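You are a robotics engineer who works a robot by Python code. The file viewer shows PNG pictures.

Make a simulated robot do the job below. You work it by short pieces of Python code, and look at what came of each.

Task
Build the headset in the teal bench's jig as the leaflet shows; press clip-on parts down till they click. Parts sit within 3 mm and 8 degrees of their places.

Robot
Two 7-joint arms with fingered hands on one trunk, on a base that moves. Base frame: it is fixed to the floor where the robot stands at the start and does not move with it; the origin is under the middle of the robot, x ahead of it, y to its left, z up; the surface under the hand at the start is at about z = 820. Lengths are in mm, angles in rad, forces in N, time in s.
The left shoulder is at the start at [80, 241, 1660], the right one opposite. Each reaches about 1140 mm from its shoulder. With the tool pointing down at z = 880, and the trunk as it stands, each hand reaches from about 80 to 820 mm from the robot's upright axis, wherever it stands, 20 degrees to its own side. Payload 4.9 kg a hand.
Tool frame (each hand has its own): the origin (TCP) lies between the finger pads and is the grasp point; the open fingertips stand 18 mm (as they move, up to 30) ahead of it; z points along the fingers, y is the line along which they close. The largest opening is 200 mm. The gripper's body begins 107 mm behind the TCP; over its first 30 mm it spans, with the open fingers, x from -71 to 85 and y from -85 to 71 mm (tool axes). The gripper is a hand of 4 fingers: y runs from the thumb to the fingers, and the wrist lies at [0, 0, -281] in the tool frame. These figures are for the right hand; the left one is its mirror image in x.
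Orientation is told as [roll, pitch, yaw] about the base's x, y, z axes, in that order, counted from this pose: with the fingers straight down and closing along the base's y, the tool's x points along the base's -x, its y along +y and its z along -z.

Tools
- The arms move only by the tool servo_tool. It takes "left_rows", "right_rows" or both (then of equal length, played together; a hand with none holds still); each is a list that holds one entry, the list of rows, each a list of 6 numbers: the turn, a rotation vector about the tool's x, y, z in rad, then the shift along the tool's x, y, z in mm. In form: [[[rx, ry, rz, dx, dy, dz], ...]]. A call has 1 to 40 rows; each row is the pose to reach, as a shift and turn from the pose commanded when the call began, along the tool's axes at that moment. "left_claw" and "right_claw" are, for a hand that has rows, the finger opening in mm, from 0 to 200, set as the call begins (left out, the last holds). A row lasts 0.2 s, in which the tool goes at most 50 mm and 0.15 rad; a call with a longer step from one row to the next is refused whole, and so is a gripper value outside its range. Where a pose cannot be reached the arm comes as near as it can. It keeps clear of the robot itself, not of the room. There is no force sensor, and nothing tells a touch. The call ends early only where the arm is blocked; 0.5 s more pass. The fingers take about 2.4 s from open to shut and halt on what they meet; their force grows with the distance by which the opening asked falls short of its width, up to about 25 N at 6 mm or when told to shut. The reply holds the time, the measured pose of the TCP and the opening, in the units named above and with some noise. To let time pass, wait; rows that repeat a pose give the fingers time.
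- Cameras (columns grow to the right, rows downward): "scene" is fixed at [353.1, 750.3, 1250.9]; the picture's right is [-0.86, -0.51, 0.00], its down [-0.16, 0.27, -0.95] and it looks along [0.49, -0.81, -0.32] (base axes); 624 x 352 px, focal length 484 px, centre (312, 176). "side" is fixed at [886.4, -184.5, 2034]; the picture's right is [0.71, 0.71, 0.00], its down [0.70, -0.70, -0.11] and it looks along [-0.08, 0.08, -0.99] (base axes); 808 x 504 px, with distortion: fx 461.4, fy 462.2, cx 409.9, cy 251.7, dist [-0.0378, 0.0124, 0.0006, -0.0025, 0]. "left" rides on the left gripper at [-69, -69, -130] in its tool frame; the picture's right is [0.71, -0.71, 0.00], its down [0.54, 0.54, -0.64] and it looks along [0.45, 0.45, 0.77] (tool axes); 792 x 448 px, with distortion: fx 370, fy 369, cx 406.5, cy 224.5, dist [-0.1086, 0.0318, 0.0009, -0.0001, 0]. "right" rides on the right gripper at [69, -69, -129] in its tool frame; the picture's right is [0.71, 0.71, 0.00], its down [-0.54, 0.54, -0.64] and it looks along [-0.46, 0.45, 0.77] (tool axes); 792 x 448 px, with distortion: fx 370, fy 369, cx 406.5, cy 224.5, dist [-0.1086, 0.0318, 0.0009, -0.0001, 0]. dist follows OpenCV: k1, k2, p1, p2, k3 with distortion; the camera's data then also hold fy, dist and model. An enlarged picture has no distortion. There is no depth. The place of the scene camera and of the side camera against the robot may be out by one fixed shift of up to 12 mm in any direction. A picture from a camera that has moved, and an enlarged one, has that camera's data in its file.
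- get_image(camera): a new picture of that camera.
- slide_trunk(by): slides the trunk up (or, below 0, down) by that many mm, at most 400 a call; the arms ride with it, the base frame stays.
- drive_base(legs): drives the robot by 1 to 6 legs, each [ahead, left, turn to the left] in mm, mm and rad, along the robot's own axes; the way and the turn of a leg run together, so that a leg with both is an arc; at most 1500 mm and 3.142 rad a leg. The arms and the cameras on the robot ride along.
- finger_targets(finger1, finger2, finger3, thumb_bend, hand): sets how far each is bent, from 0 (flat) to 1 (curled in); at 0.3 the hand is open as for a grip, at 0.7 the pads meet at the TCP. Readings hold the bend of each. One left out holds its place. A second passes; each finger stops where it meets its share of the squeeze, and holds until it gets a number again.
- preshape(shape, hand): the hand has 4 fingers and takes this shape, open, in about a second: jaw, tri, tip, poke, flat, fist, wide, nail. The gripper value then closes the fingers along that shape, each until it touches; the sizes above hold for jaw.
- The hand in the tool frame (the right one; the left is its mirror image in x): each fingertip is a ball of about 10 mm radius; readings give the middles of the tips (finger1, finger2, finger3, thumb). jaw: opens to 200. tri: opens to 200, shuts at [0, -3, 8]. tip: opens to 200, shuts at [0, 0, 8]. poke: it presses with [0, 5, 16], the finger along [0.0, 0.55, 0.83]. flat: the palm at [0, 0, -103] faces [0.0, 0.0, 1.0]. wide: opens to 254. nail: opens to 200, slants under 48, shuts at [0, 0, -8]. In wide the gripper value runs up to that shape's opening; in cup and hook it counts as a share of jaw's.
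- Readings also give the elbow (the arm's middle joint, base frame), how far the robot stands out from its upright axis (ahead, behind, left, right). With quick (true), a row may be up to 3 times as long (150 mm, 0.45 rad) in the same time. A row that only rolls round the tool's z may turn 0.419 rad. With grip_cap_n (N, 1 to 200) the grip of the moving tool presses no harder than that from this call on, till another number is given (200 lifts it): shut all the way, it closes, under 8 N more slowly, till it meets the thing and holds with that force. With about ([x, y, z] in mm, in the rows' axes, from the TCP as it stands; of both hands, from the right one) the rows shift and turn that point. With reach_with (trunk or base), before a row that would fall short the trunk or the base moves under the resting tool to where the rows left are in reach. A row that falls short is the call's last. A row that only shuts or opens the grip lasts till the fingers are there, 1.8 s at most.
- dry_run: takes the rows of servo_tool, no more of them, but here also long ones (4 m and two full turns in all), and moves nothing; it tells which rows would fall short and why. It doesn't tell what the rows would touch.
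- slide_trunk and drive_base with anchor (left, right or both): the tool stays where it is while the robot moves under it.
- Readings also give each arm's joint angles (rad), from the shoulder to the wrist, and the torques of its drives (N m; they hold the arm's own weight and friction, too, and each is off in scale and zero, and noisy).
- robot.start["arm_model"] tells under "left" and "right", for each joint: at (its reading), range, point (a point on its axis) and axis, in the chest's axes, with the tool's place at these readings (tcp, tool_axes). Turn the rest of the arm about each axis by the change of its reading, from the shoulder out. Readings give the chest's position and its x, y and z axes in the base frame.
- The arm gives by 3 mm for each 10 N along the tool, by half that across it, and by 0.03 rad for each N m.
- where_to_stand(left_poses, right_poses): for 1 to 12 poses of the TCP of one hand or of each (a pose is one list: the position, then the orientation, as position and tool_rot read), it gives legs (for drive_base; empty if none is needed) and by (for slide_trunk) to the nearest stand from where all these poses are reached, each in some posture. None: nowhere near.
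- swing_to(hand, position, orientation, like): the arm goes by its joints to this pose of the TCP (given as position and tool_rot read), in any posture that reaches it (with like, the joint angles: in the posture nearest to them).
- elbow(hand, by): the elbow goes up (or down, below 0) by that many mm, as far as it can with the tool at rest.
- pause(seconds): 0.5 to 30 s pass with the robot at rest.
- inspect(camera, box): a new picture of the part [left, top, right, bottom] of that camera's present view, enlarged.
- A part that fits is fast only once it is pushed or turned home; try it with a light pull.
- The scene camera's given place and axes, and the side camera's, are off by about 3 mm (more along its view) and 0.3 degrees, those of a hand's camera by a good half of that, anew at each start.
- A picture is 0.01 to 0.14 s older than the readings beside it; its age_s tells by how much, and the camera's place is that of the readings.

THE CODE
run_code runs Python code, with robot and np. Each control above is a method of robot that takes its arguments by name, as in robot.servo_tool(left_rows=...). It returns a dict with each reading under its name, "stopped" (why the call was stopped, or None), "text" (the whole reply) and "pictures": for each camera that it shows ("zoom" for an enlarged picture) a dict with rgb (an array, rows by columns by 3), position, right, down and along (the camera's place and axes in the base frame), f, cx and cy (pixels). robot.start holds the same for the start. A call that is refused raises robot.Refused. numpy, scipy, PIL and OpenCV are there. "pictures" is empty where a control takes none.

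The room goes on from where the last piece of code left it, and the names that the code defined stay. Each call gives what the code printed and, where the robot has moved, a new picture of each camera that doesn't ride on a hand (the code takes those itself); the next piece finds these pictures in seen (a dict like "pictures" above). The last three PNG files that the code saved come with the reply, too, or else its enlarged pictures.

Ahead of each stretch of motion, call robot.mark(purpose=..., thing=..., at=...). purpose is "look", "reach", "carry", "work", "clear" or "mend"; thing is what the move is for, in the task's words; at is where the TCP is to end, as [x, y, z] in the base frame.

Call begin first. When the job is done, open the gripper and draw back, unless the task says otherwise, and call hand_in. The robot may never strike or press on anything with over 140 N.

Request:
begin()

```text
The code runs in /workdir/runs/start0.
t: 0.0
left_position: [714.9, 324.2, 1133.3]
left_tool_rot: [-0.001, 0.002, 0.0]
left_width: 200.1
left_shape: jaw
left_bend: [0.3, 0.3, 0.3, 0.3]
left_fingertips: [[-109.3, -0.4, 8.2], [-0.6, 109.8, 8.5], [110.0, 0.2, 8.5], [0.2, -110.0, 8.4]]
left_joint angles: [0.079, 0.476, 0.077, 1.527, -0.038, -1.998, 1.408]
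left_joint torques: [-0.28, 30.97, 3.06, 9.45, -0.05, 0.44, -0.38]
left_elbow: [320.9, 266.5, 1283.8]
right_position: [648.1, -333.9, 1029.1]
right_tool_rot: [0.0, 0.002, -0.002]
right_width: 199.6
right_shape: jaw
right_bend: [0.3, 0.3, 0.3, 0.3]
right_fingertips: [[109.3, 0.3, 8.5], [-0.4, 109.2, 7.8], [-108.6, 0.2, 7.8], [0.1, -110.3, 8.4]]
right_joint angles: [0.126, 0.274, 0.049, 1.569, -0.012, -1.84, -1.747]
right_joint torques: [0.65, 20.66, 3.31, 12.87, -0.02, -0.37, -0.2]
right_elbow: [241.8, -262.2, 1242.6]
trunk travel left (down, up): [-678.0, 162.0]
robot x, y, heading: [0.8, -0.0, -0.004]
stands out: [835.0, 300.0, 446.0, 456.0]
chest position: [6.7, -0.4, 1659.6]
chest axes: [[1.0, 0.0, -0.0043], [0.0, 1.0, 0.0], [0.0043, 0.0, 1.0]]
at 0 s; pictures: scene, side
```

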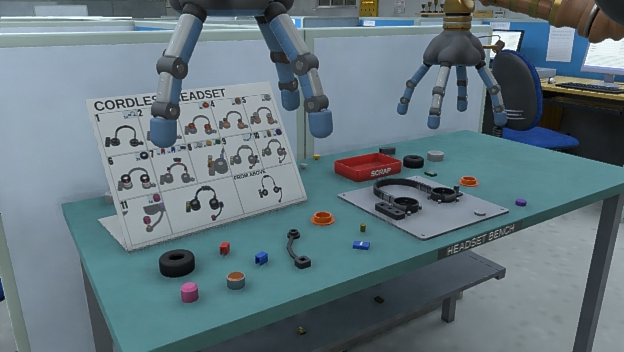

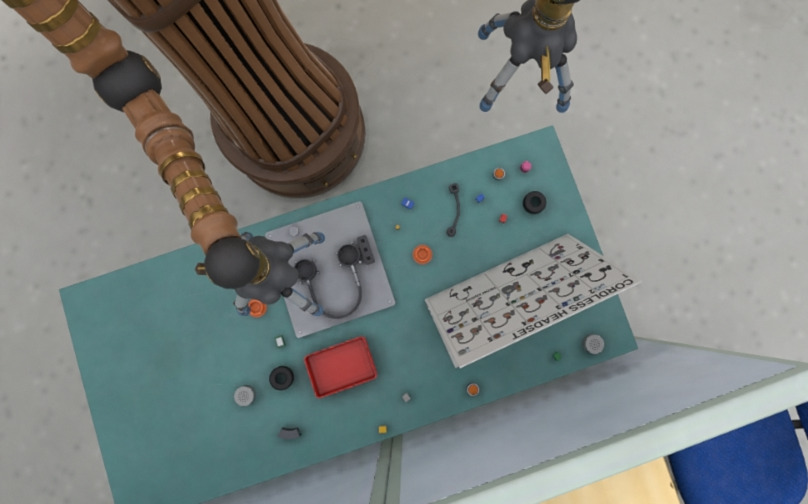

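```python
print(robot.start.keys())
from PIL import Image
def save(p,name):
    Image.fromarray(p['rgb']).save(name)
r=robot.inspect(camera='scene',box=[80,75,320,255])
p=r['pictures']['zoom']; print(p['rgb'].shape,{k:v for k,v in p.items() if k!='rgb'})
save(p,'a.png')
r=robot.get_image(camera='left'); save(r['pictures']['left'],'b.png')
r=robot.get_image(camera='right'); save(r['pictures']['right'],'c.png')
print(robot.start['arm_model'])
```

```text
dict_keys(['stopped', 'text', 't', 'left_position', 'left_tool_rot', 'left_width', 'left_shape', 'left_bend', 'left_fingertips', 'left_joint angles', 'left_joint torques', 'left_elbow', 'right_position', 'right_tool_rot', 'right_width', 'right_shape', 'right_bend', 'right_fingertips', 'right_joint angles', 'right_joint torques', 'right_elbow', 'trunk travel left (down, up)', 'robot x, y, heading', 'stands out', 'chest position', 'chest axes', 'pictures', 'arm_model'])
(352, 624, 3) {'position': array([ 353.1,  750.3, 1250.9]), 'right': array([-0.8589, -0.5121,  0.    ]), 'down': array([-0.1636,  0.2744, -0.9476]), 'along': array([ 0.4852, -0.8139, -0.3195]), 'f': 945.6, 'cx': 531.0, 'cy': 197.5, 'age_s': 0.04}
{'left': {'at': [0.07784, 0.47682, 0.07749, 1.52734, -0.03857, -1.99927, 1.40778], 'range': [[-1.8675, 1.8675], [-1.15192, 2.16421], [-2.56563, 2.56563], [0.03491, 2.56563], [-2.86234, 2.86234], [-2.00713, 2.00713], [-3.00197, 3.00197]], 'point': [[72.3, 241.0, 110.8], [72.8, 241.0, 0.5], [134.7, 245.8, -118.5], [315.4, 263.0, -376.9], [451.0, 283.7, -358.6], [702.1, 325.1, -240.0], [702.6, 325.1, -310.0]], 'axis': [[-0.0043, 0.0, 1.0], [0.0778, -0.997, 0.0004], [-0.4615, -0.0357, 0.8864], [0.146, -0.9886, 0.0362], [-0.8943, -0.1475, -0.4224], [0.1622, -0.9868, 0.0013], [-0.0078, 0.0, 1.0]], 'slides': [False, False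, False, False, False, False, False], 'tcp': [704.2, 325.1, -520.7], 'tool_axes': [[-1.0, 0.0001, -0.0078], [0.0001, 1.0, 0.0], [0.0078, 0.0, -1.0]]}, 'right': {'at': [0.12636, 0.27471, 0.04869, 1.56888, -0.01309, -1.83993, -1.7476], 'range': [[-1.8675, 1.8675], [-1.15192, 2.16421], [-2.56563, 2.56563], [0.03491, 2.56563], [-2.86234, 2.86234], [-2.00713, 2.00713], [-3.00197, 3.00197]], 'point': [[72.3, -240.9, 110.8], [72.8, -240.9, 0.5], [109.5, -245.5, -128.5], [234.2, -263.2, -418.0], [370.5, -287.0, -421.8], [636.3, -334.6, -345.1], [636.8, -334.6, -415.1]], 'axis': [[0.0043, 0.0, -1.0], [-0.126, -0.992, -0.0005], [0.2733, -0.0342, -0.9613], [-0.1723, -0.9849, -0.0139], [0.9469, -0.1695, 0.2733], [-0.1758, -0.9844, -0.0013], [0.0077, 0.0, -1.0]], 'slides': [False, False, False, False, False, False, False], 'tcp': [638.5, -334.6, -625.8], 'tool_axes': [[-1.0, 0.0, -0.0077], [0.0, 1.0, 0.0], [0.0077, 0.0, -1.0]]}}
at 0 s; pictures: a.png, b.png, c.png
```

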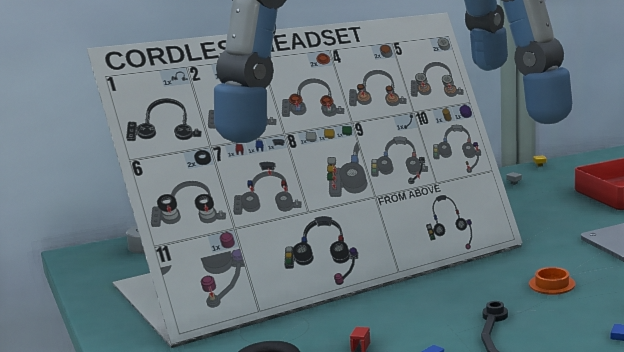

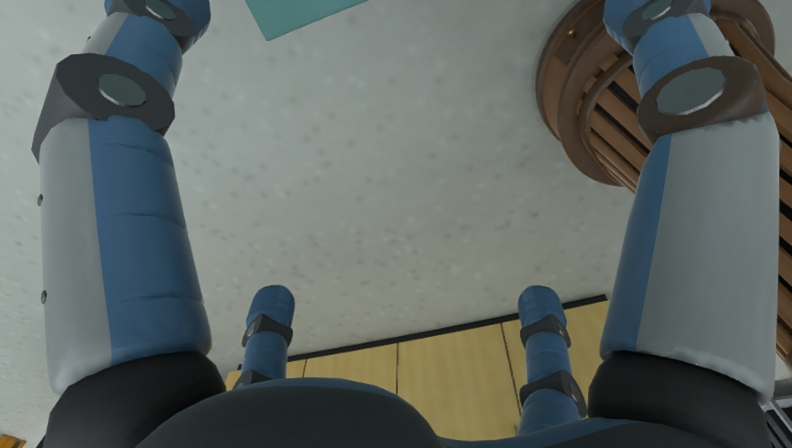

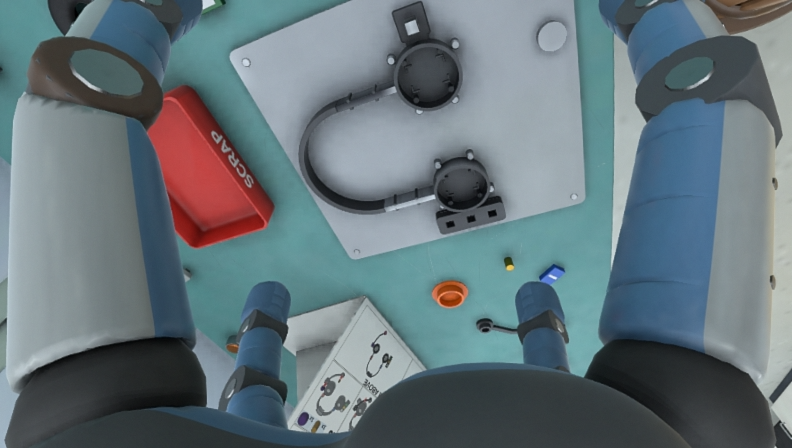

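```python
def zoom(cam,box,name=None,scale=1):
    r=robot.inspect(camera=cam,box=[int(b) for b in box])
    p=r['pictures']['zoom']
    if name:
        im=Image.fromarray(p['rgb'])
        if scale!=1: im=im.resize((int(im.width*scale),int(im.height*scale)),Image.LANCZOS)
        im.save(name)
    return p
zoom('scene',[90,100,194,158],'a.png',2)
zoom('scene',[180,88,284,146],'b.png',2)
zoom('scene',[100,138,204,196],'c.png',2)
```

```text
at 0 s; pictures: a.png, b.png, c.png
```

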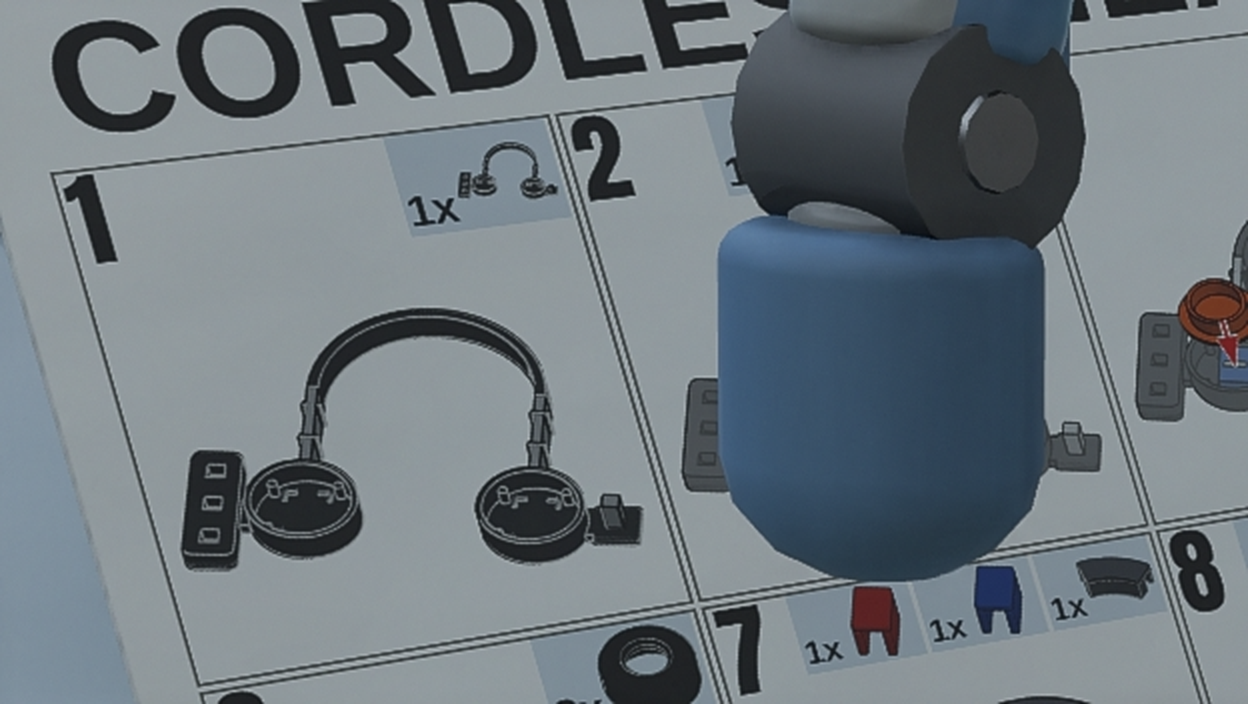

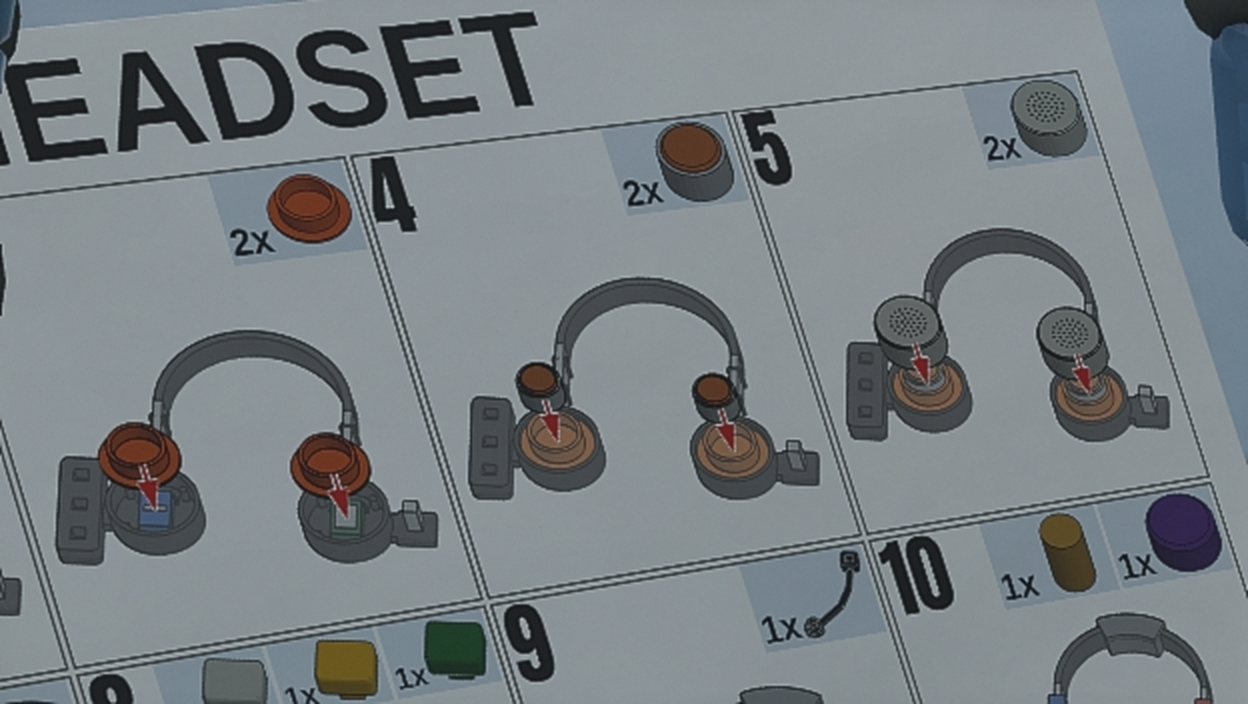

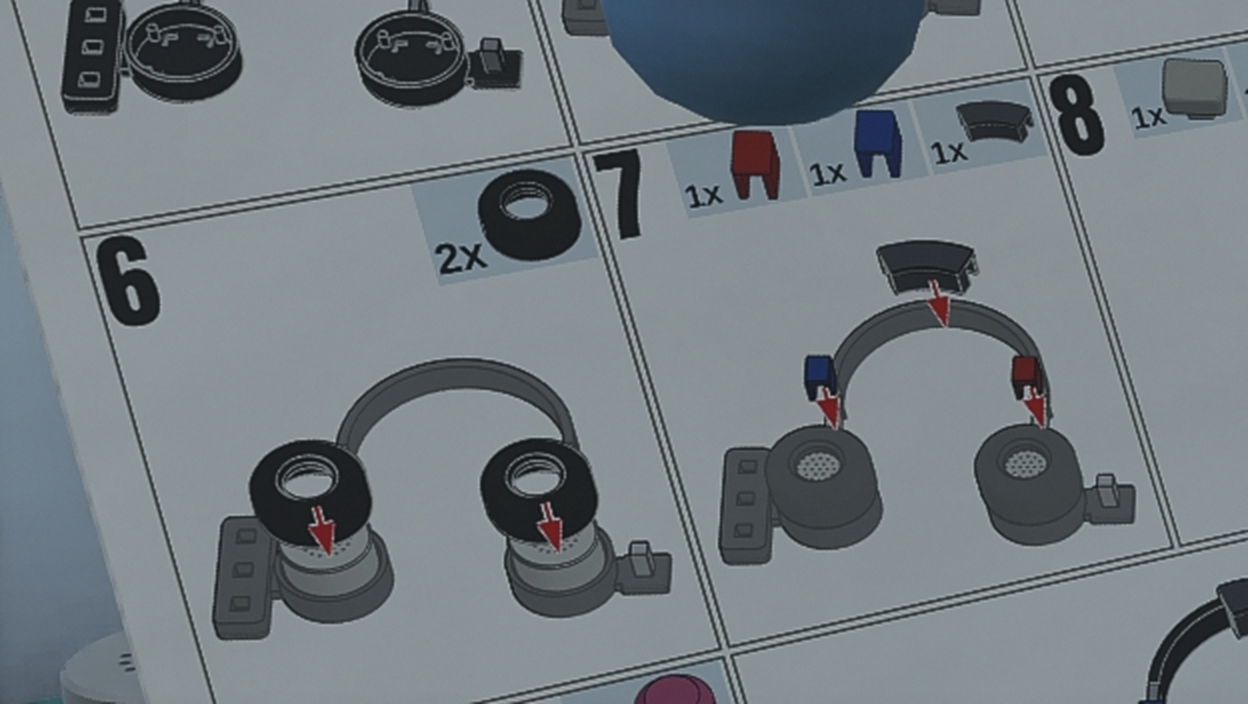

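```python
zoom('scene',[190,124,294,182],'a.png',2)
zoom('scene',[110,182,230,250],'b.png',2)
zoom('scene',[200,160,304,218],'c.png',2)
```

```text
at 0 s; pictures: a.png, b.png, c.png
```

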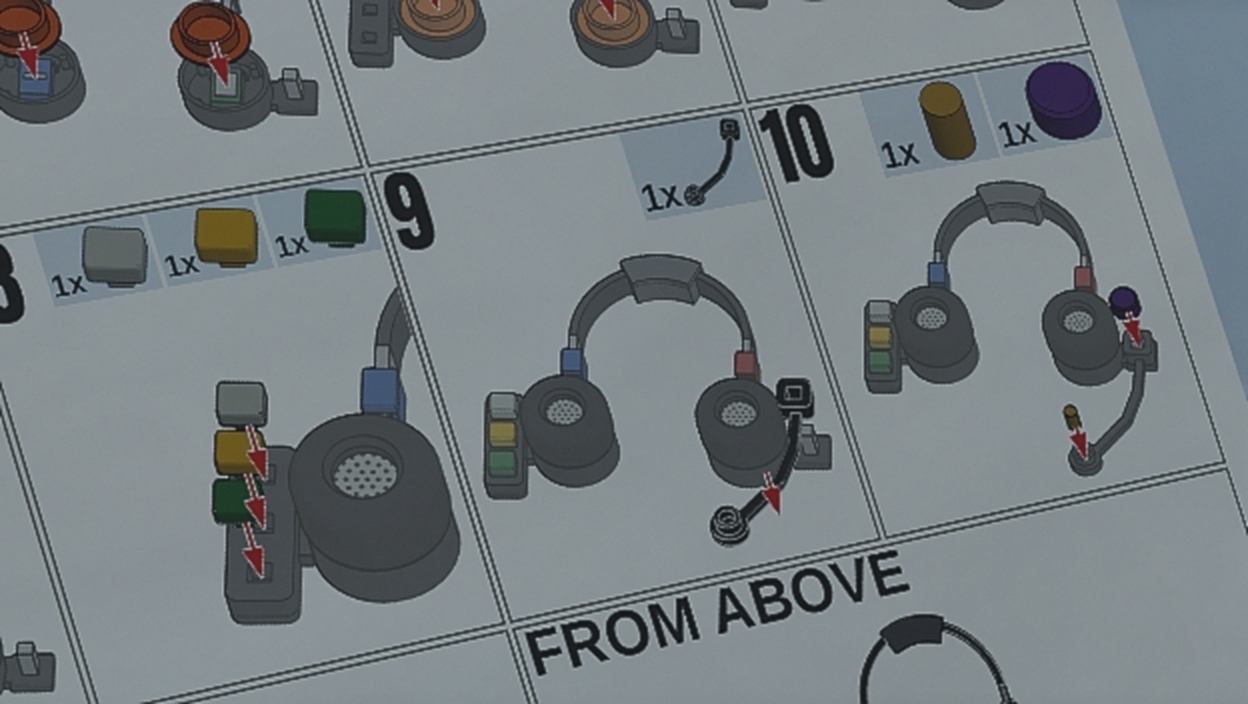

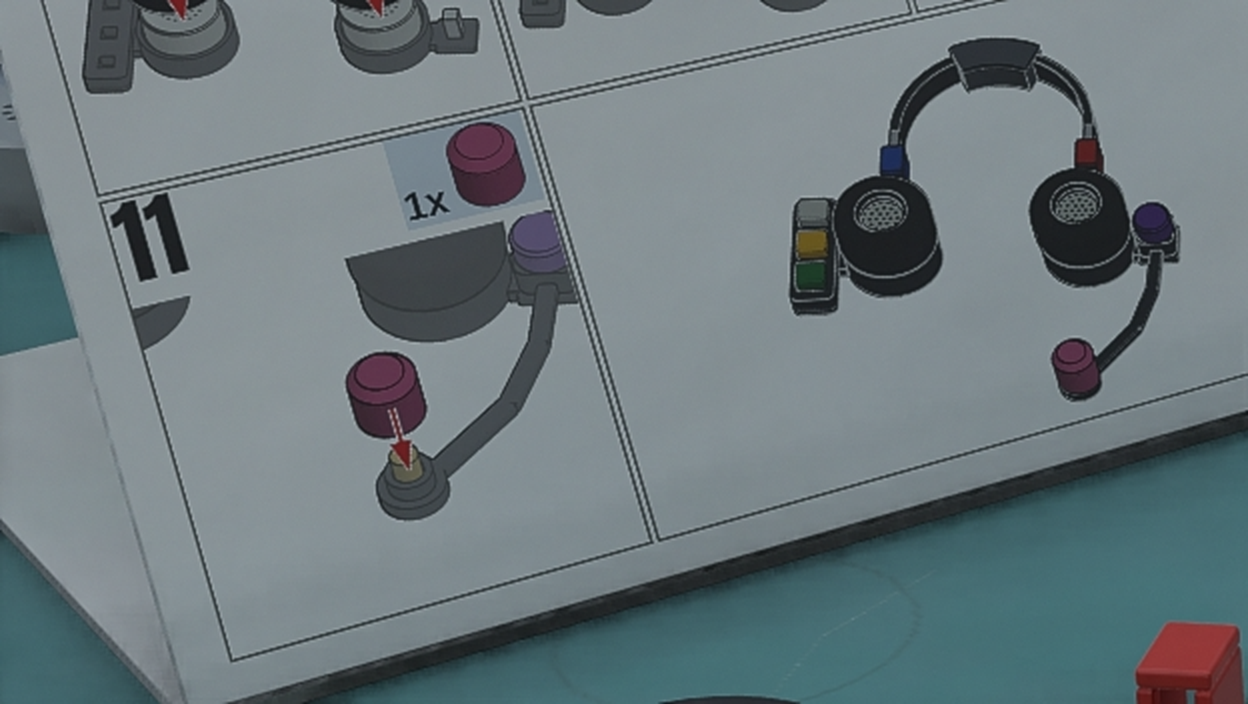

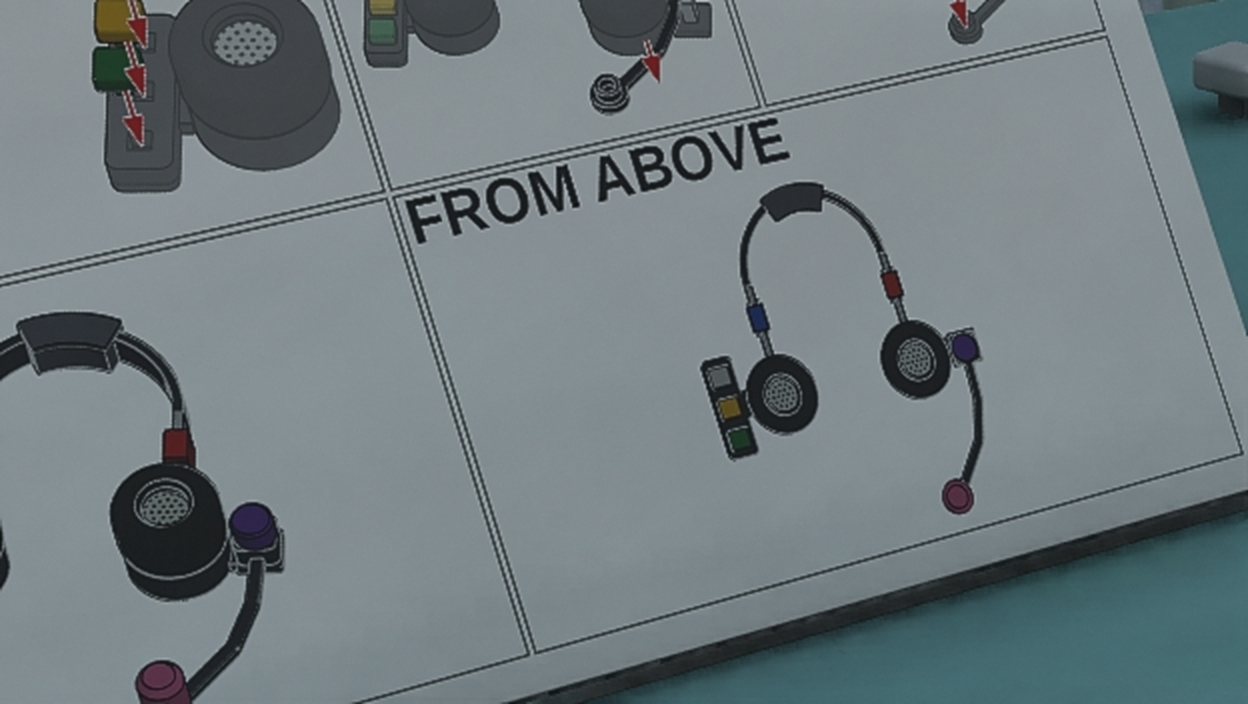

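```python
def zoomrot(cam,box,name,rot=180,scale=1.5):
    p=zoom(cam,box)
    im=Image.fromarray(p['rgb']).rotate(rot,expand=True)
    im=im.resize((int(im.width*scale),int(im.height*scale)),Image.LANCZOS); im.save(name); return p
zoomrot('side',[420,228,650,372],'a.png')
zoomrot('side',[515,230,650,314],'b.png')
zoomrot('side',[425,280,560,365],'c.png')
```

```text
at 0 s; pictures: a.png, b.png, c.png
```

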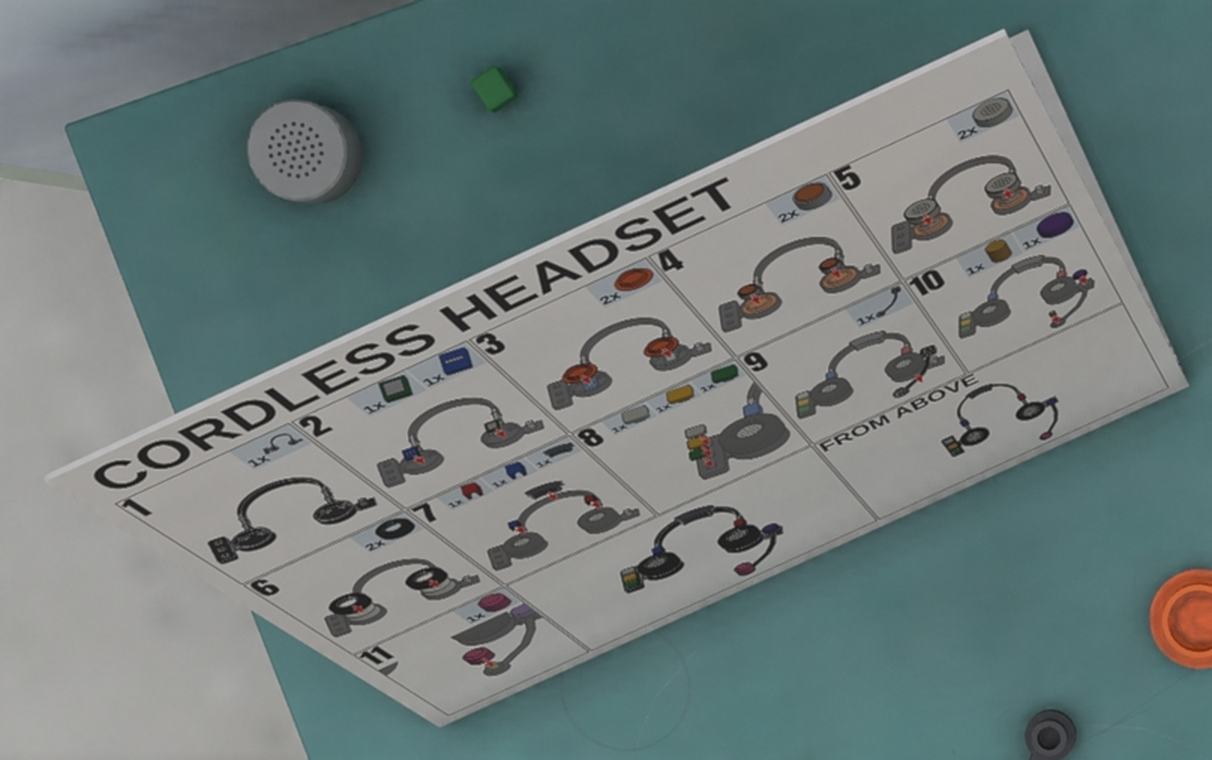

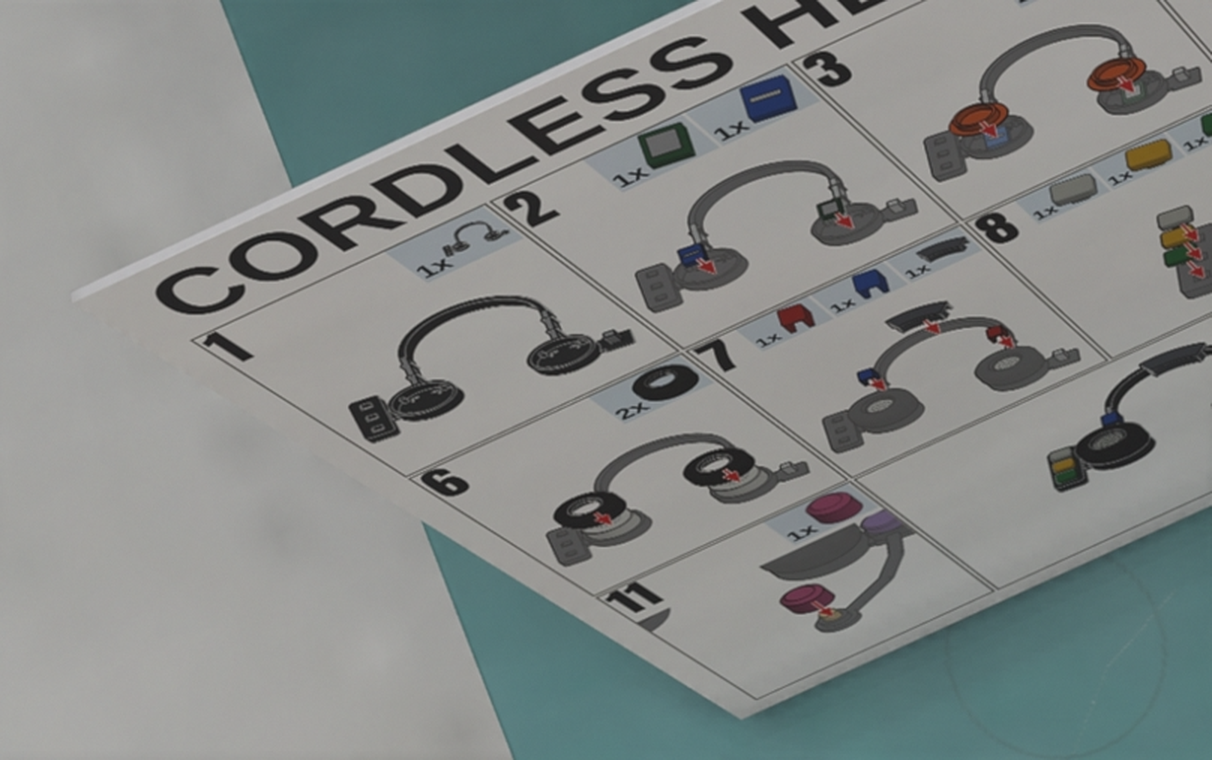

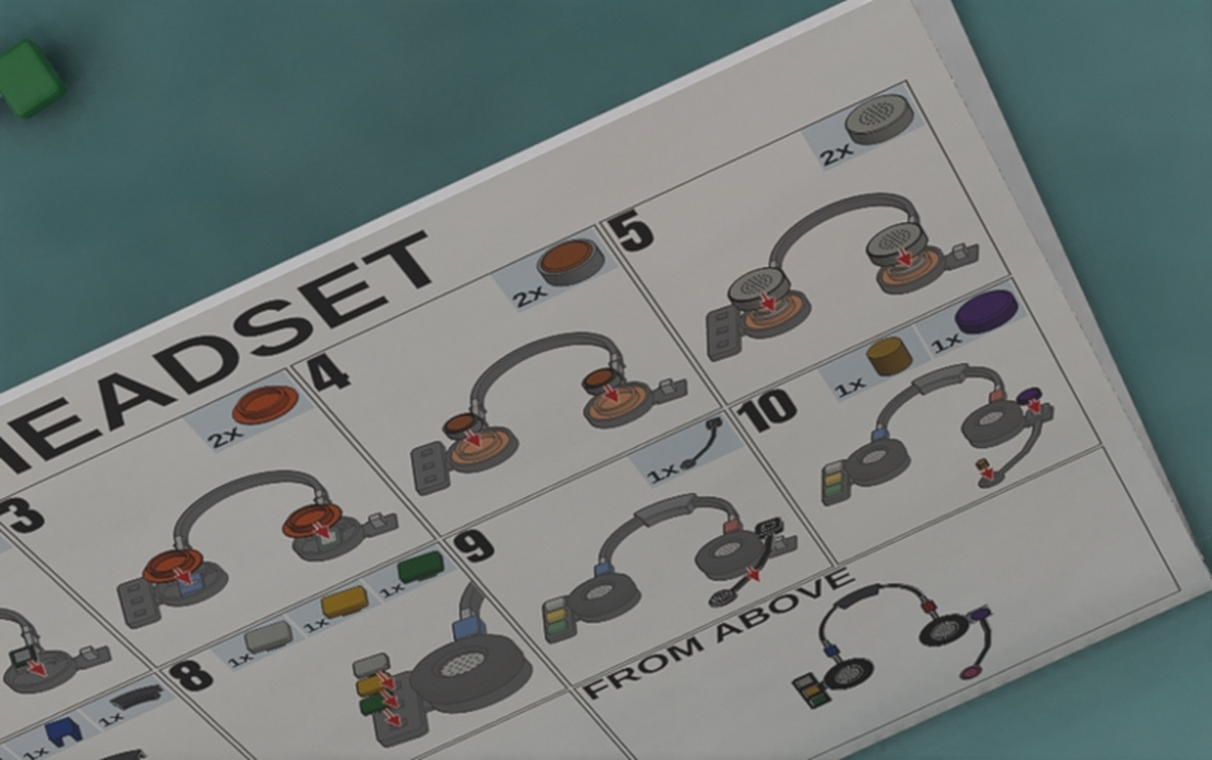

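```python
zoom('side',[255,195,405,345],'a.png',1.7)
zoom('side',[385,150,565,270],'b.png',1.6)
zoom('side',[220,320,420,450],'c.png',1.6)
```

```text
at 0 s; pictures: a.png, b.png, c.png
```

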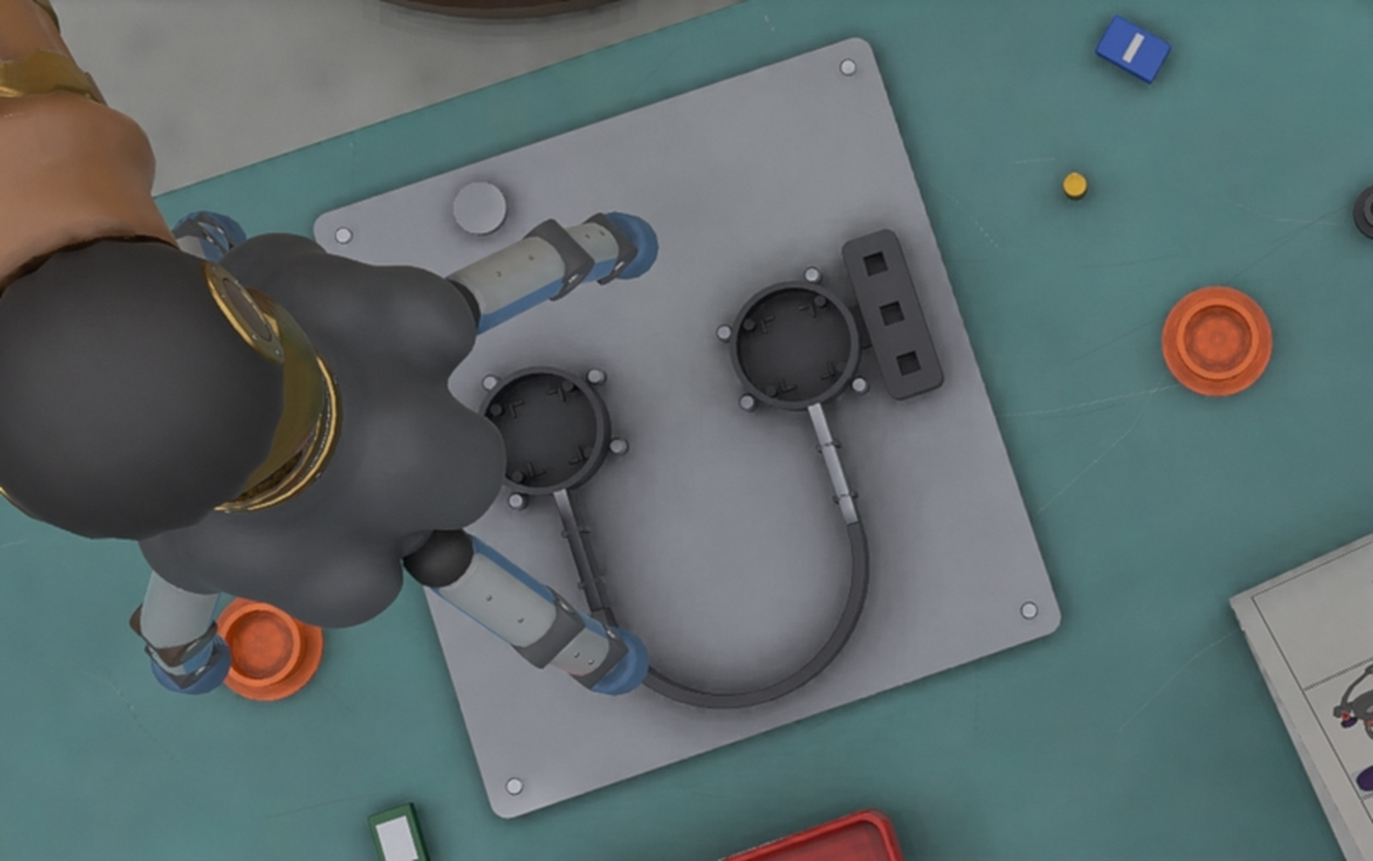

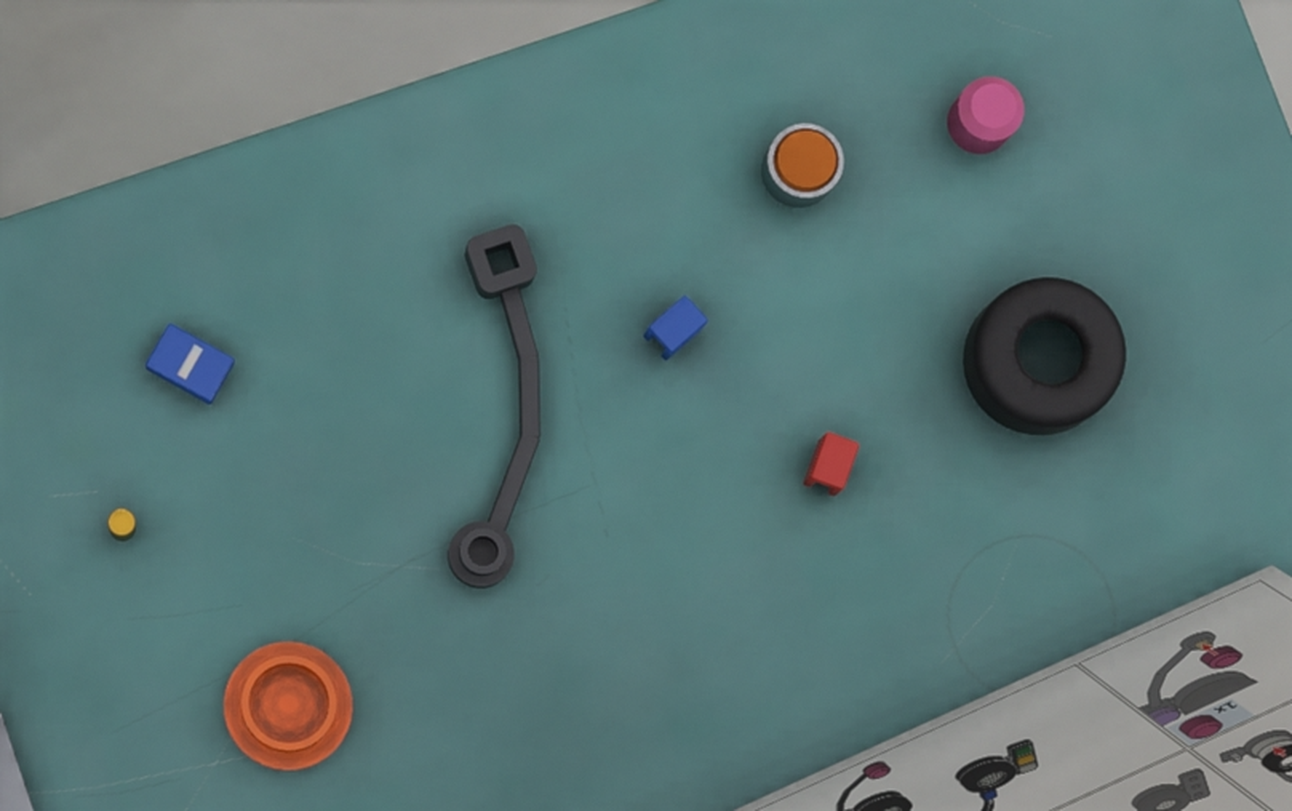

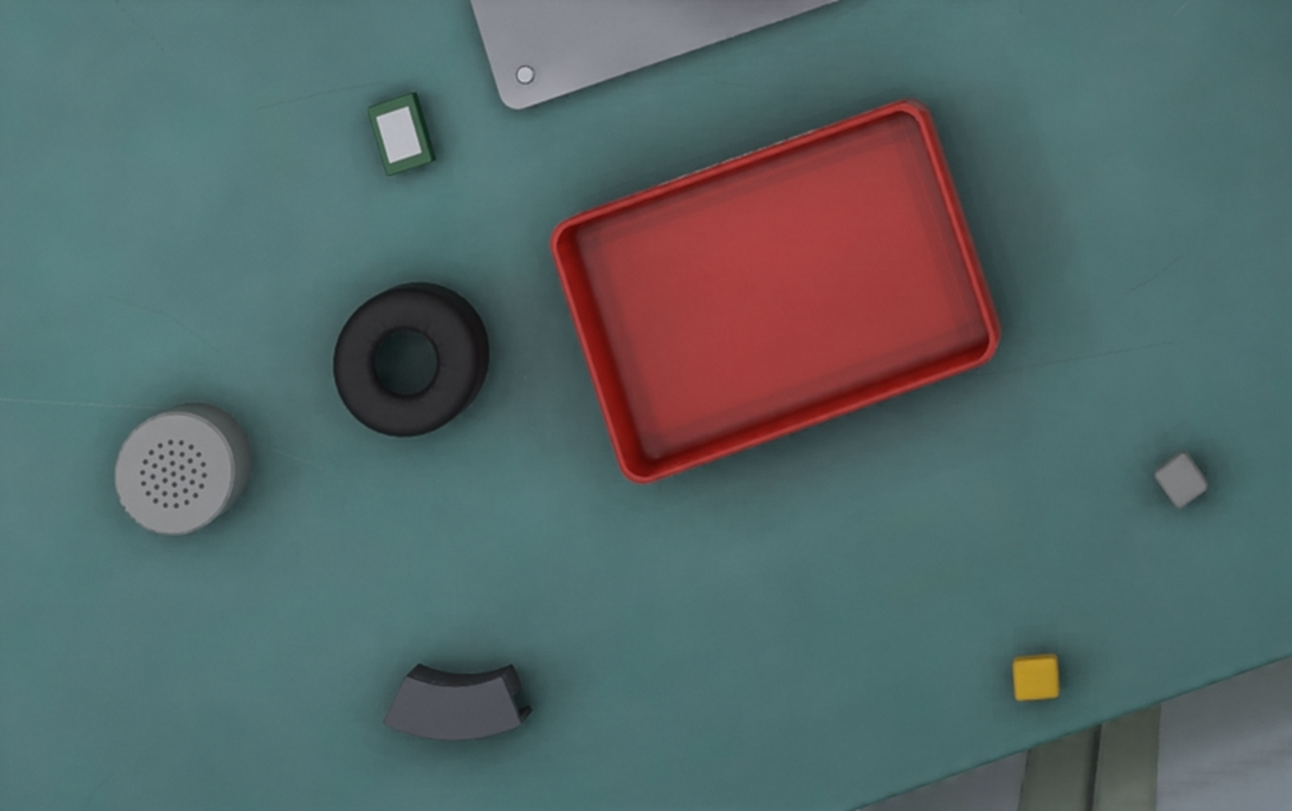

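```python
zoom('scene',[365,170,485,238],'a.png',2)
zoom('scene',[150,232,274,310],'b.png',2)
zoom('scene',[275,205,385,275],'c.png',2)
```

```text
at 0 s; pictures: a.png, b.png, c.png
```

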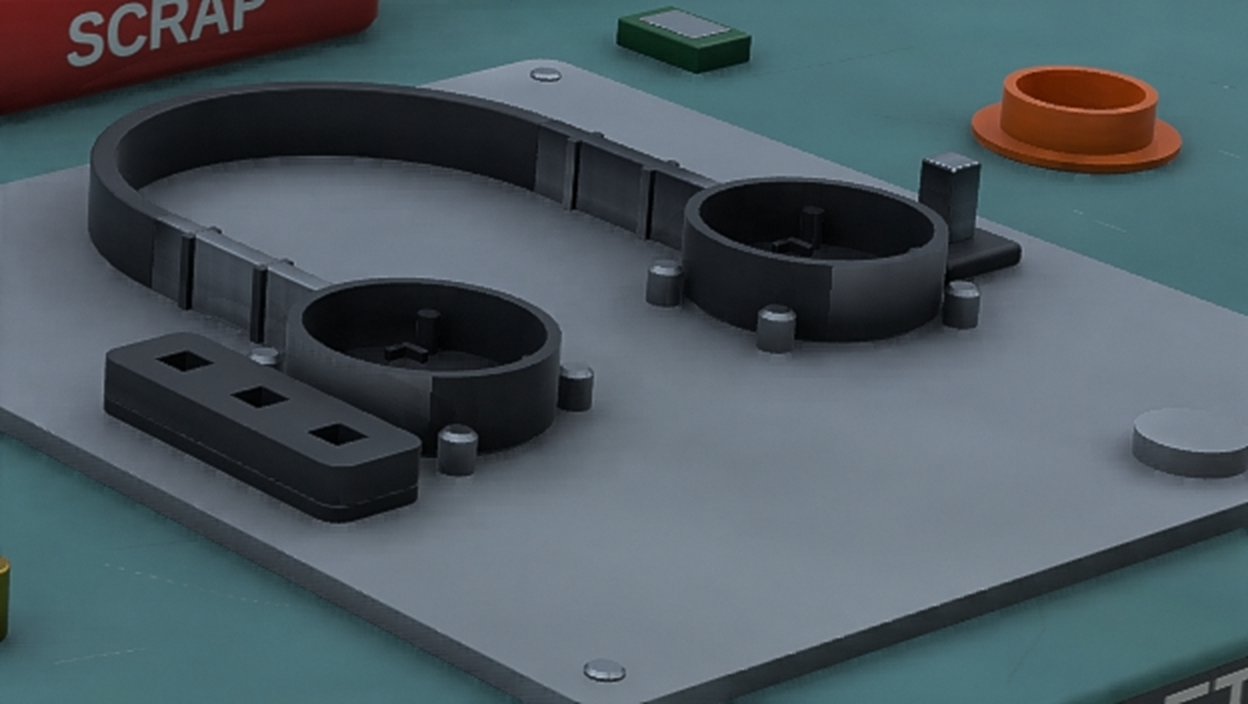

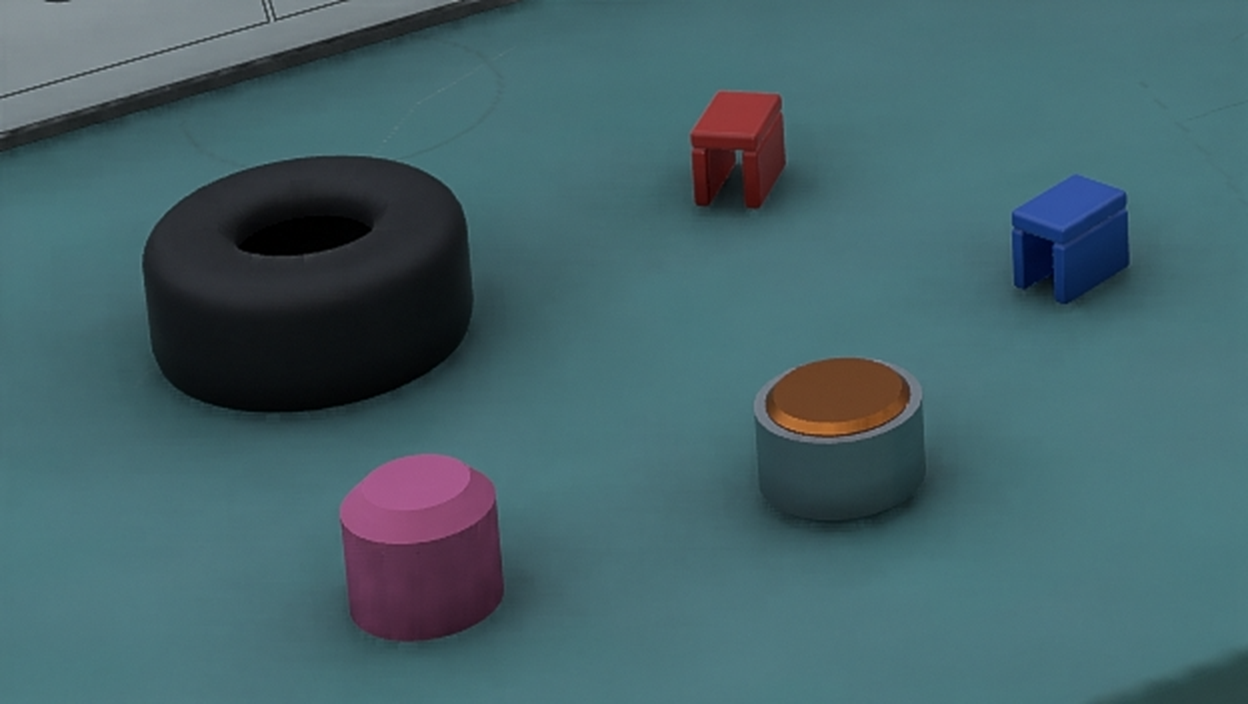

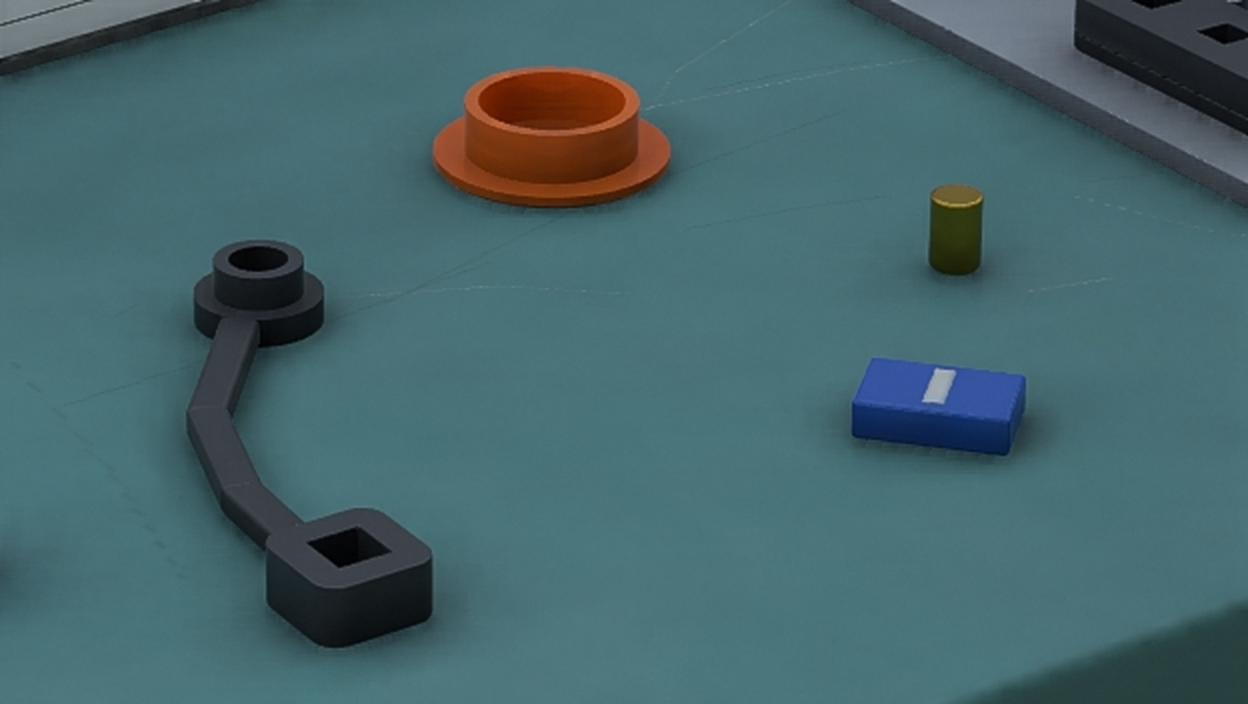

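```python
zoom('scene',[370,135,474,193],'a.png',2)
zoom('right',[370,0,500,125],'b.png',1.6)
zoom('right',[400,135,530,245],'c.png',1.6)
```

```text
at 0 s; pictures: a.png, b.png, c.png
```

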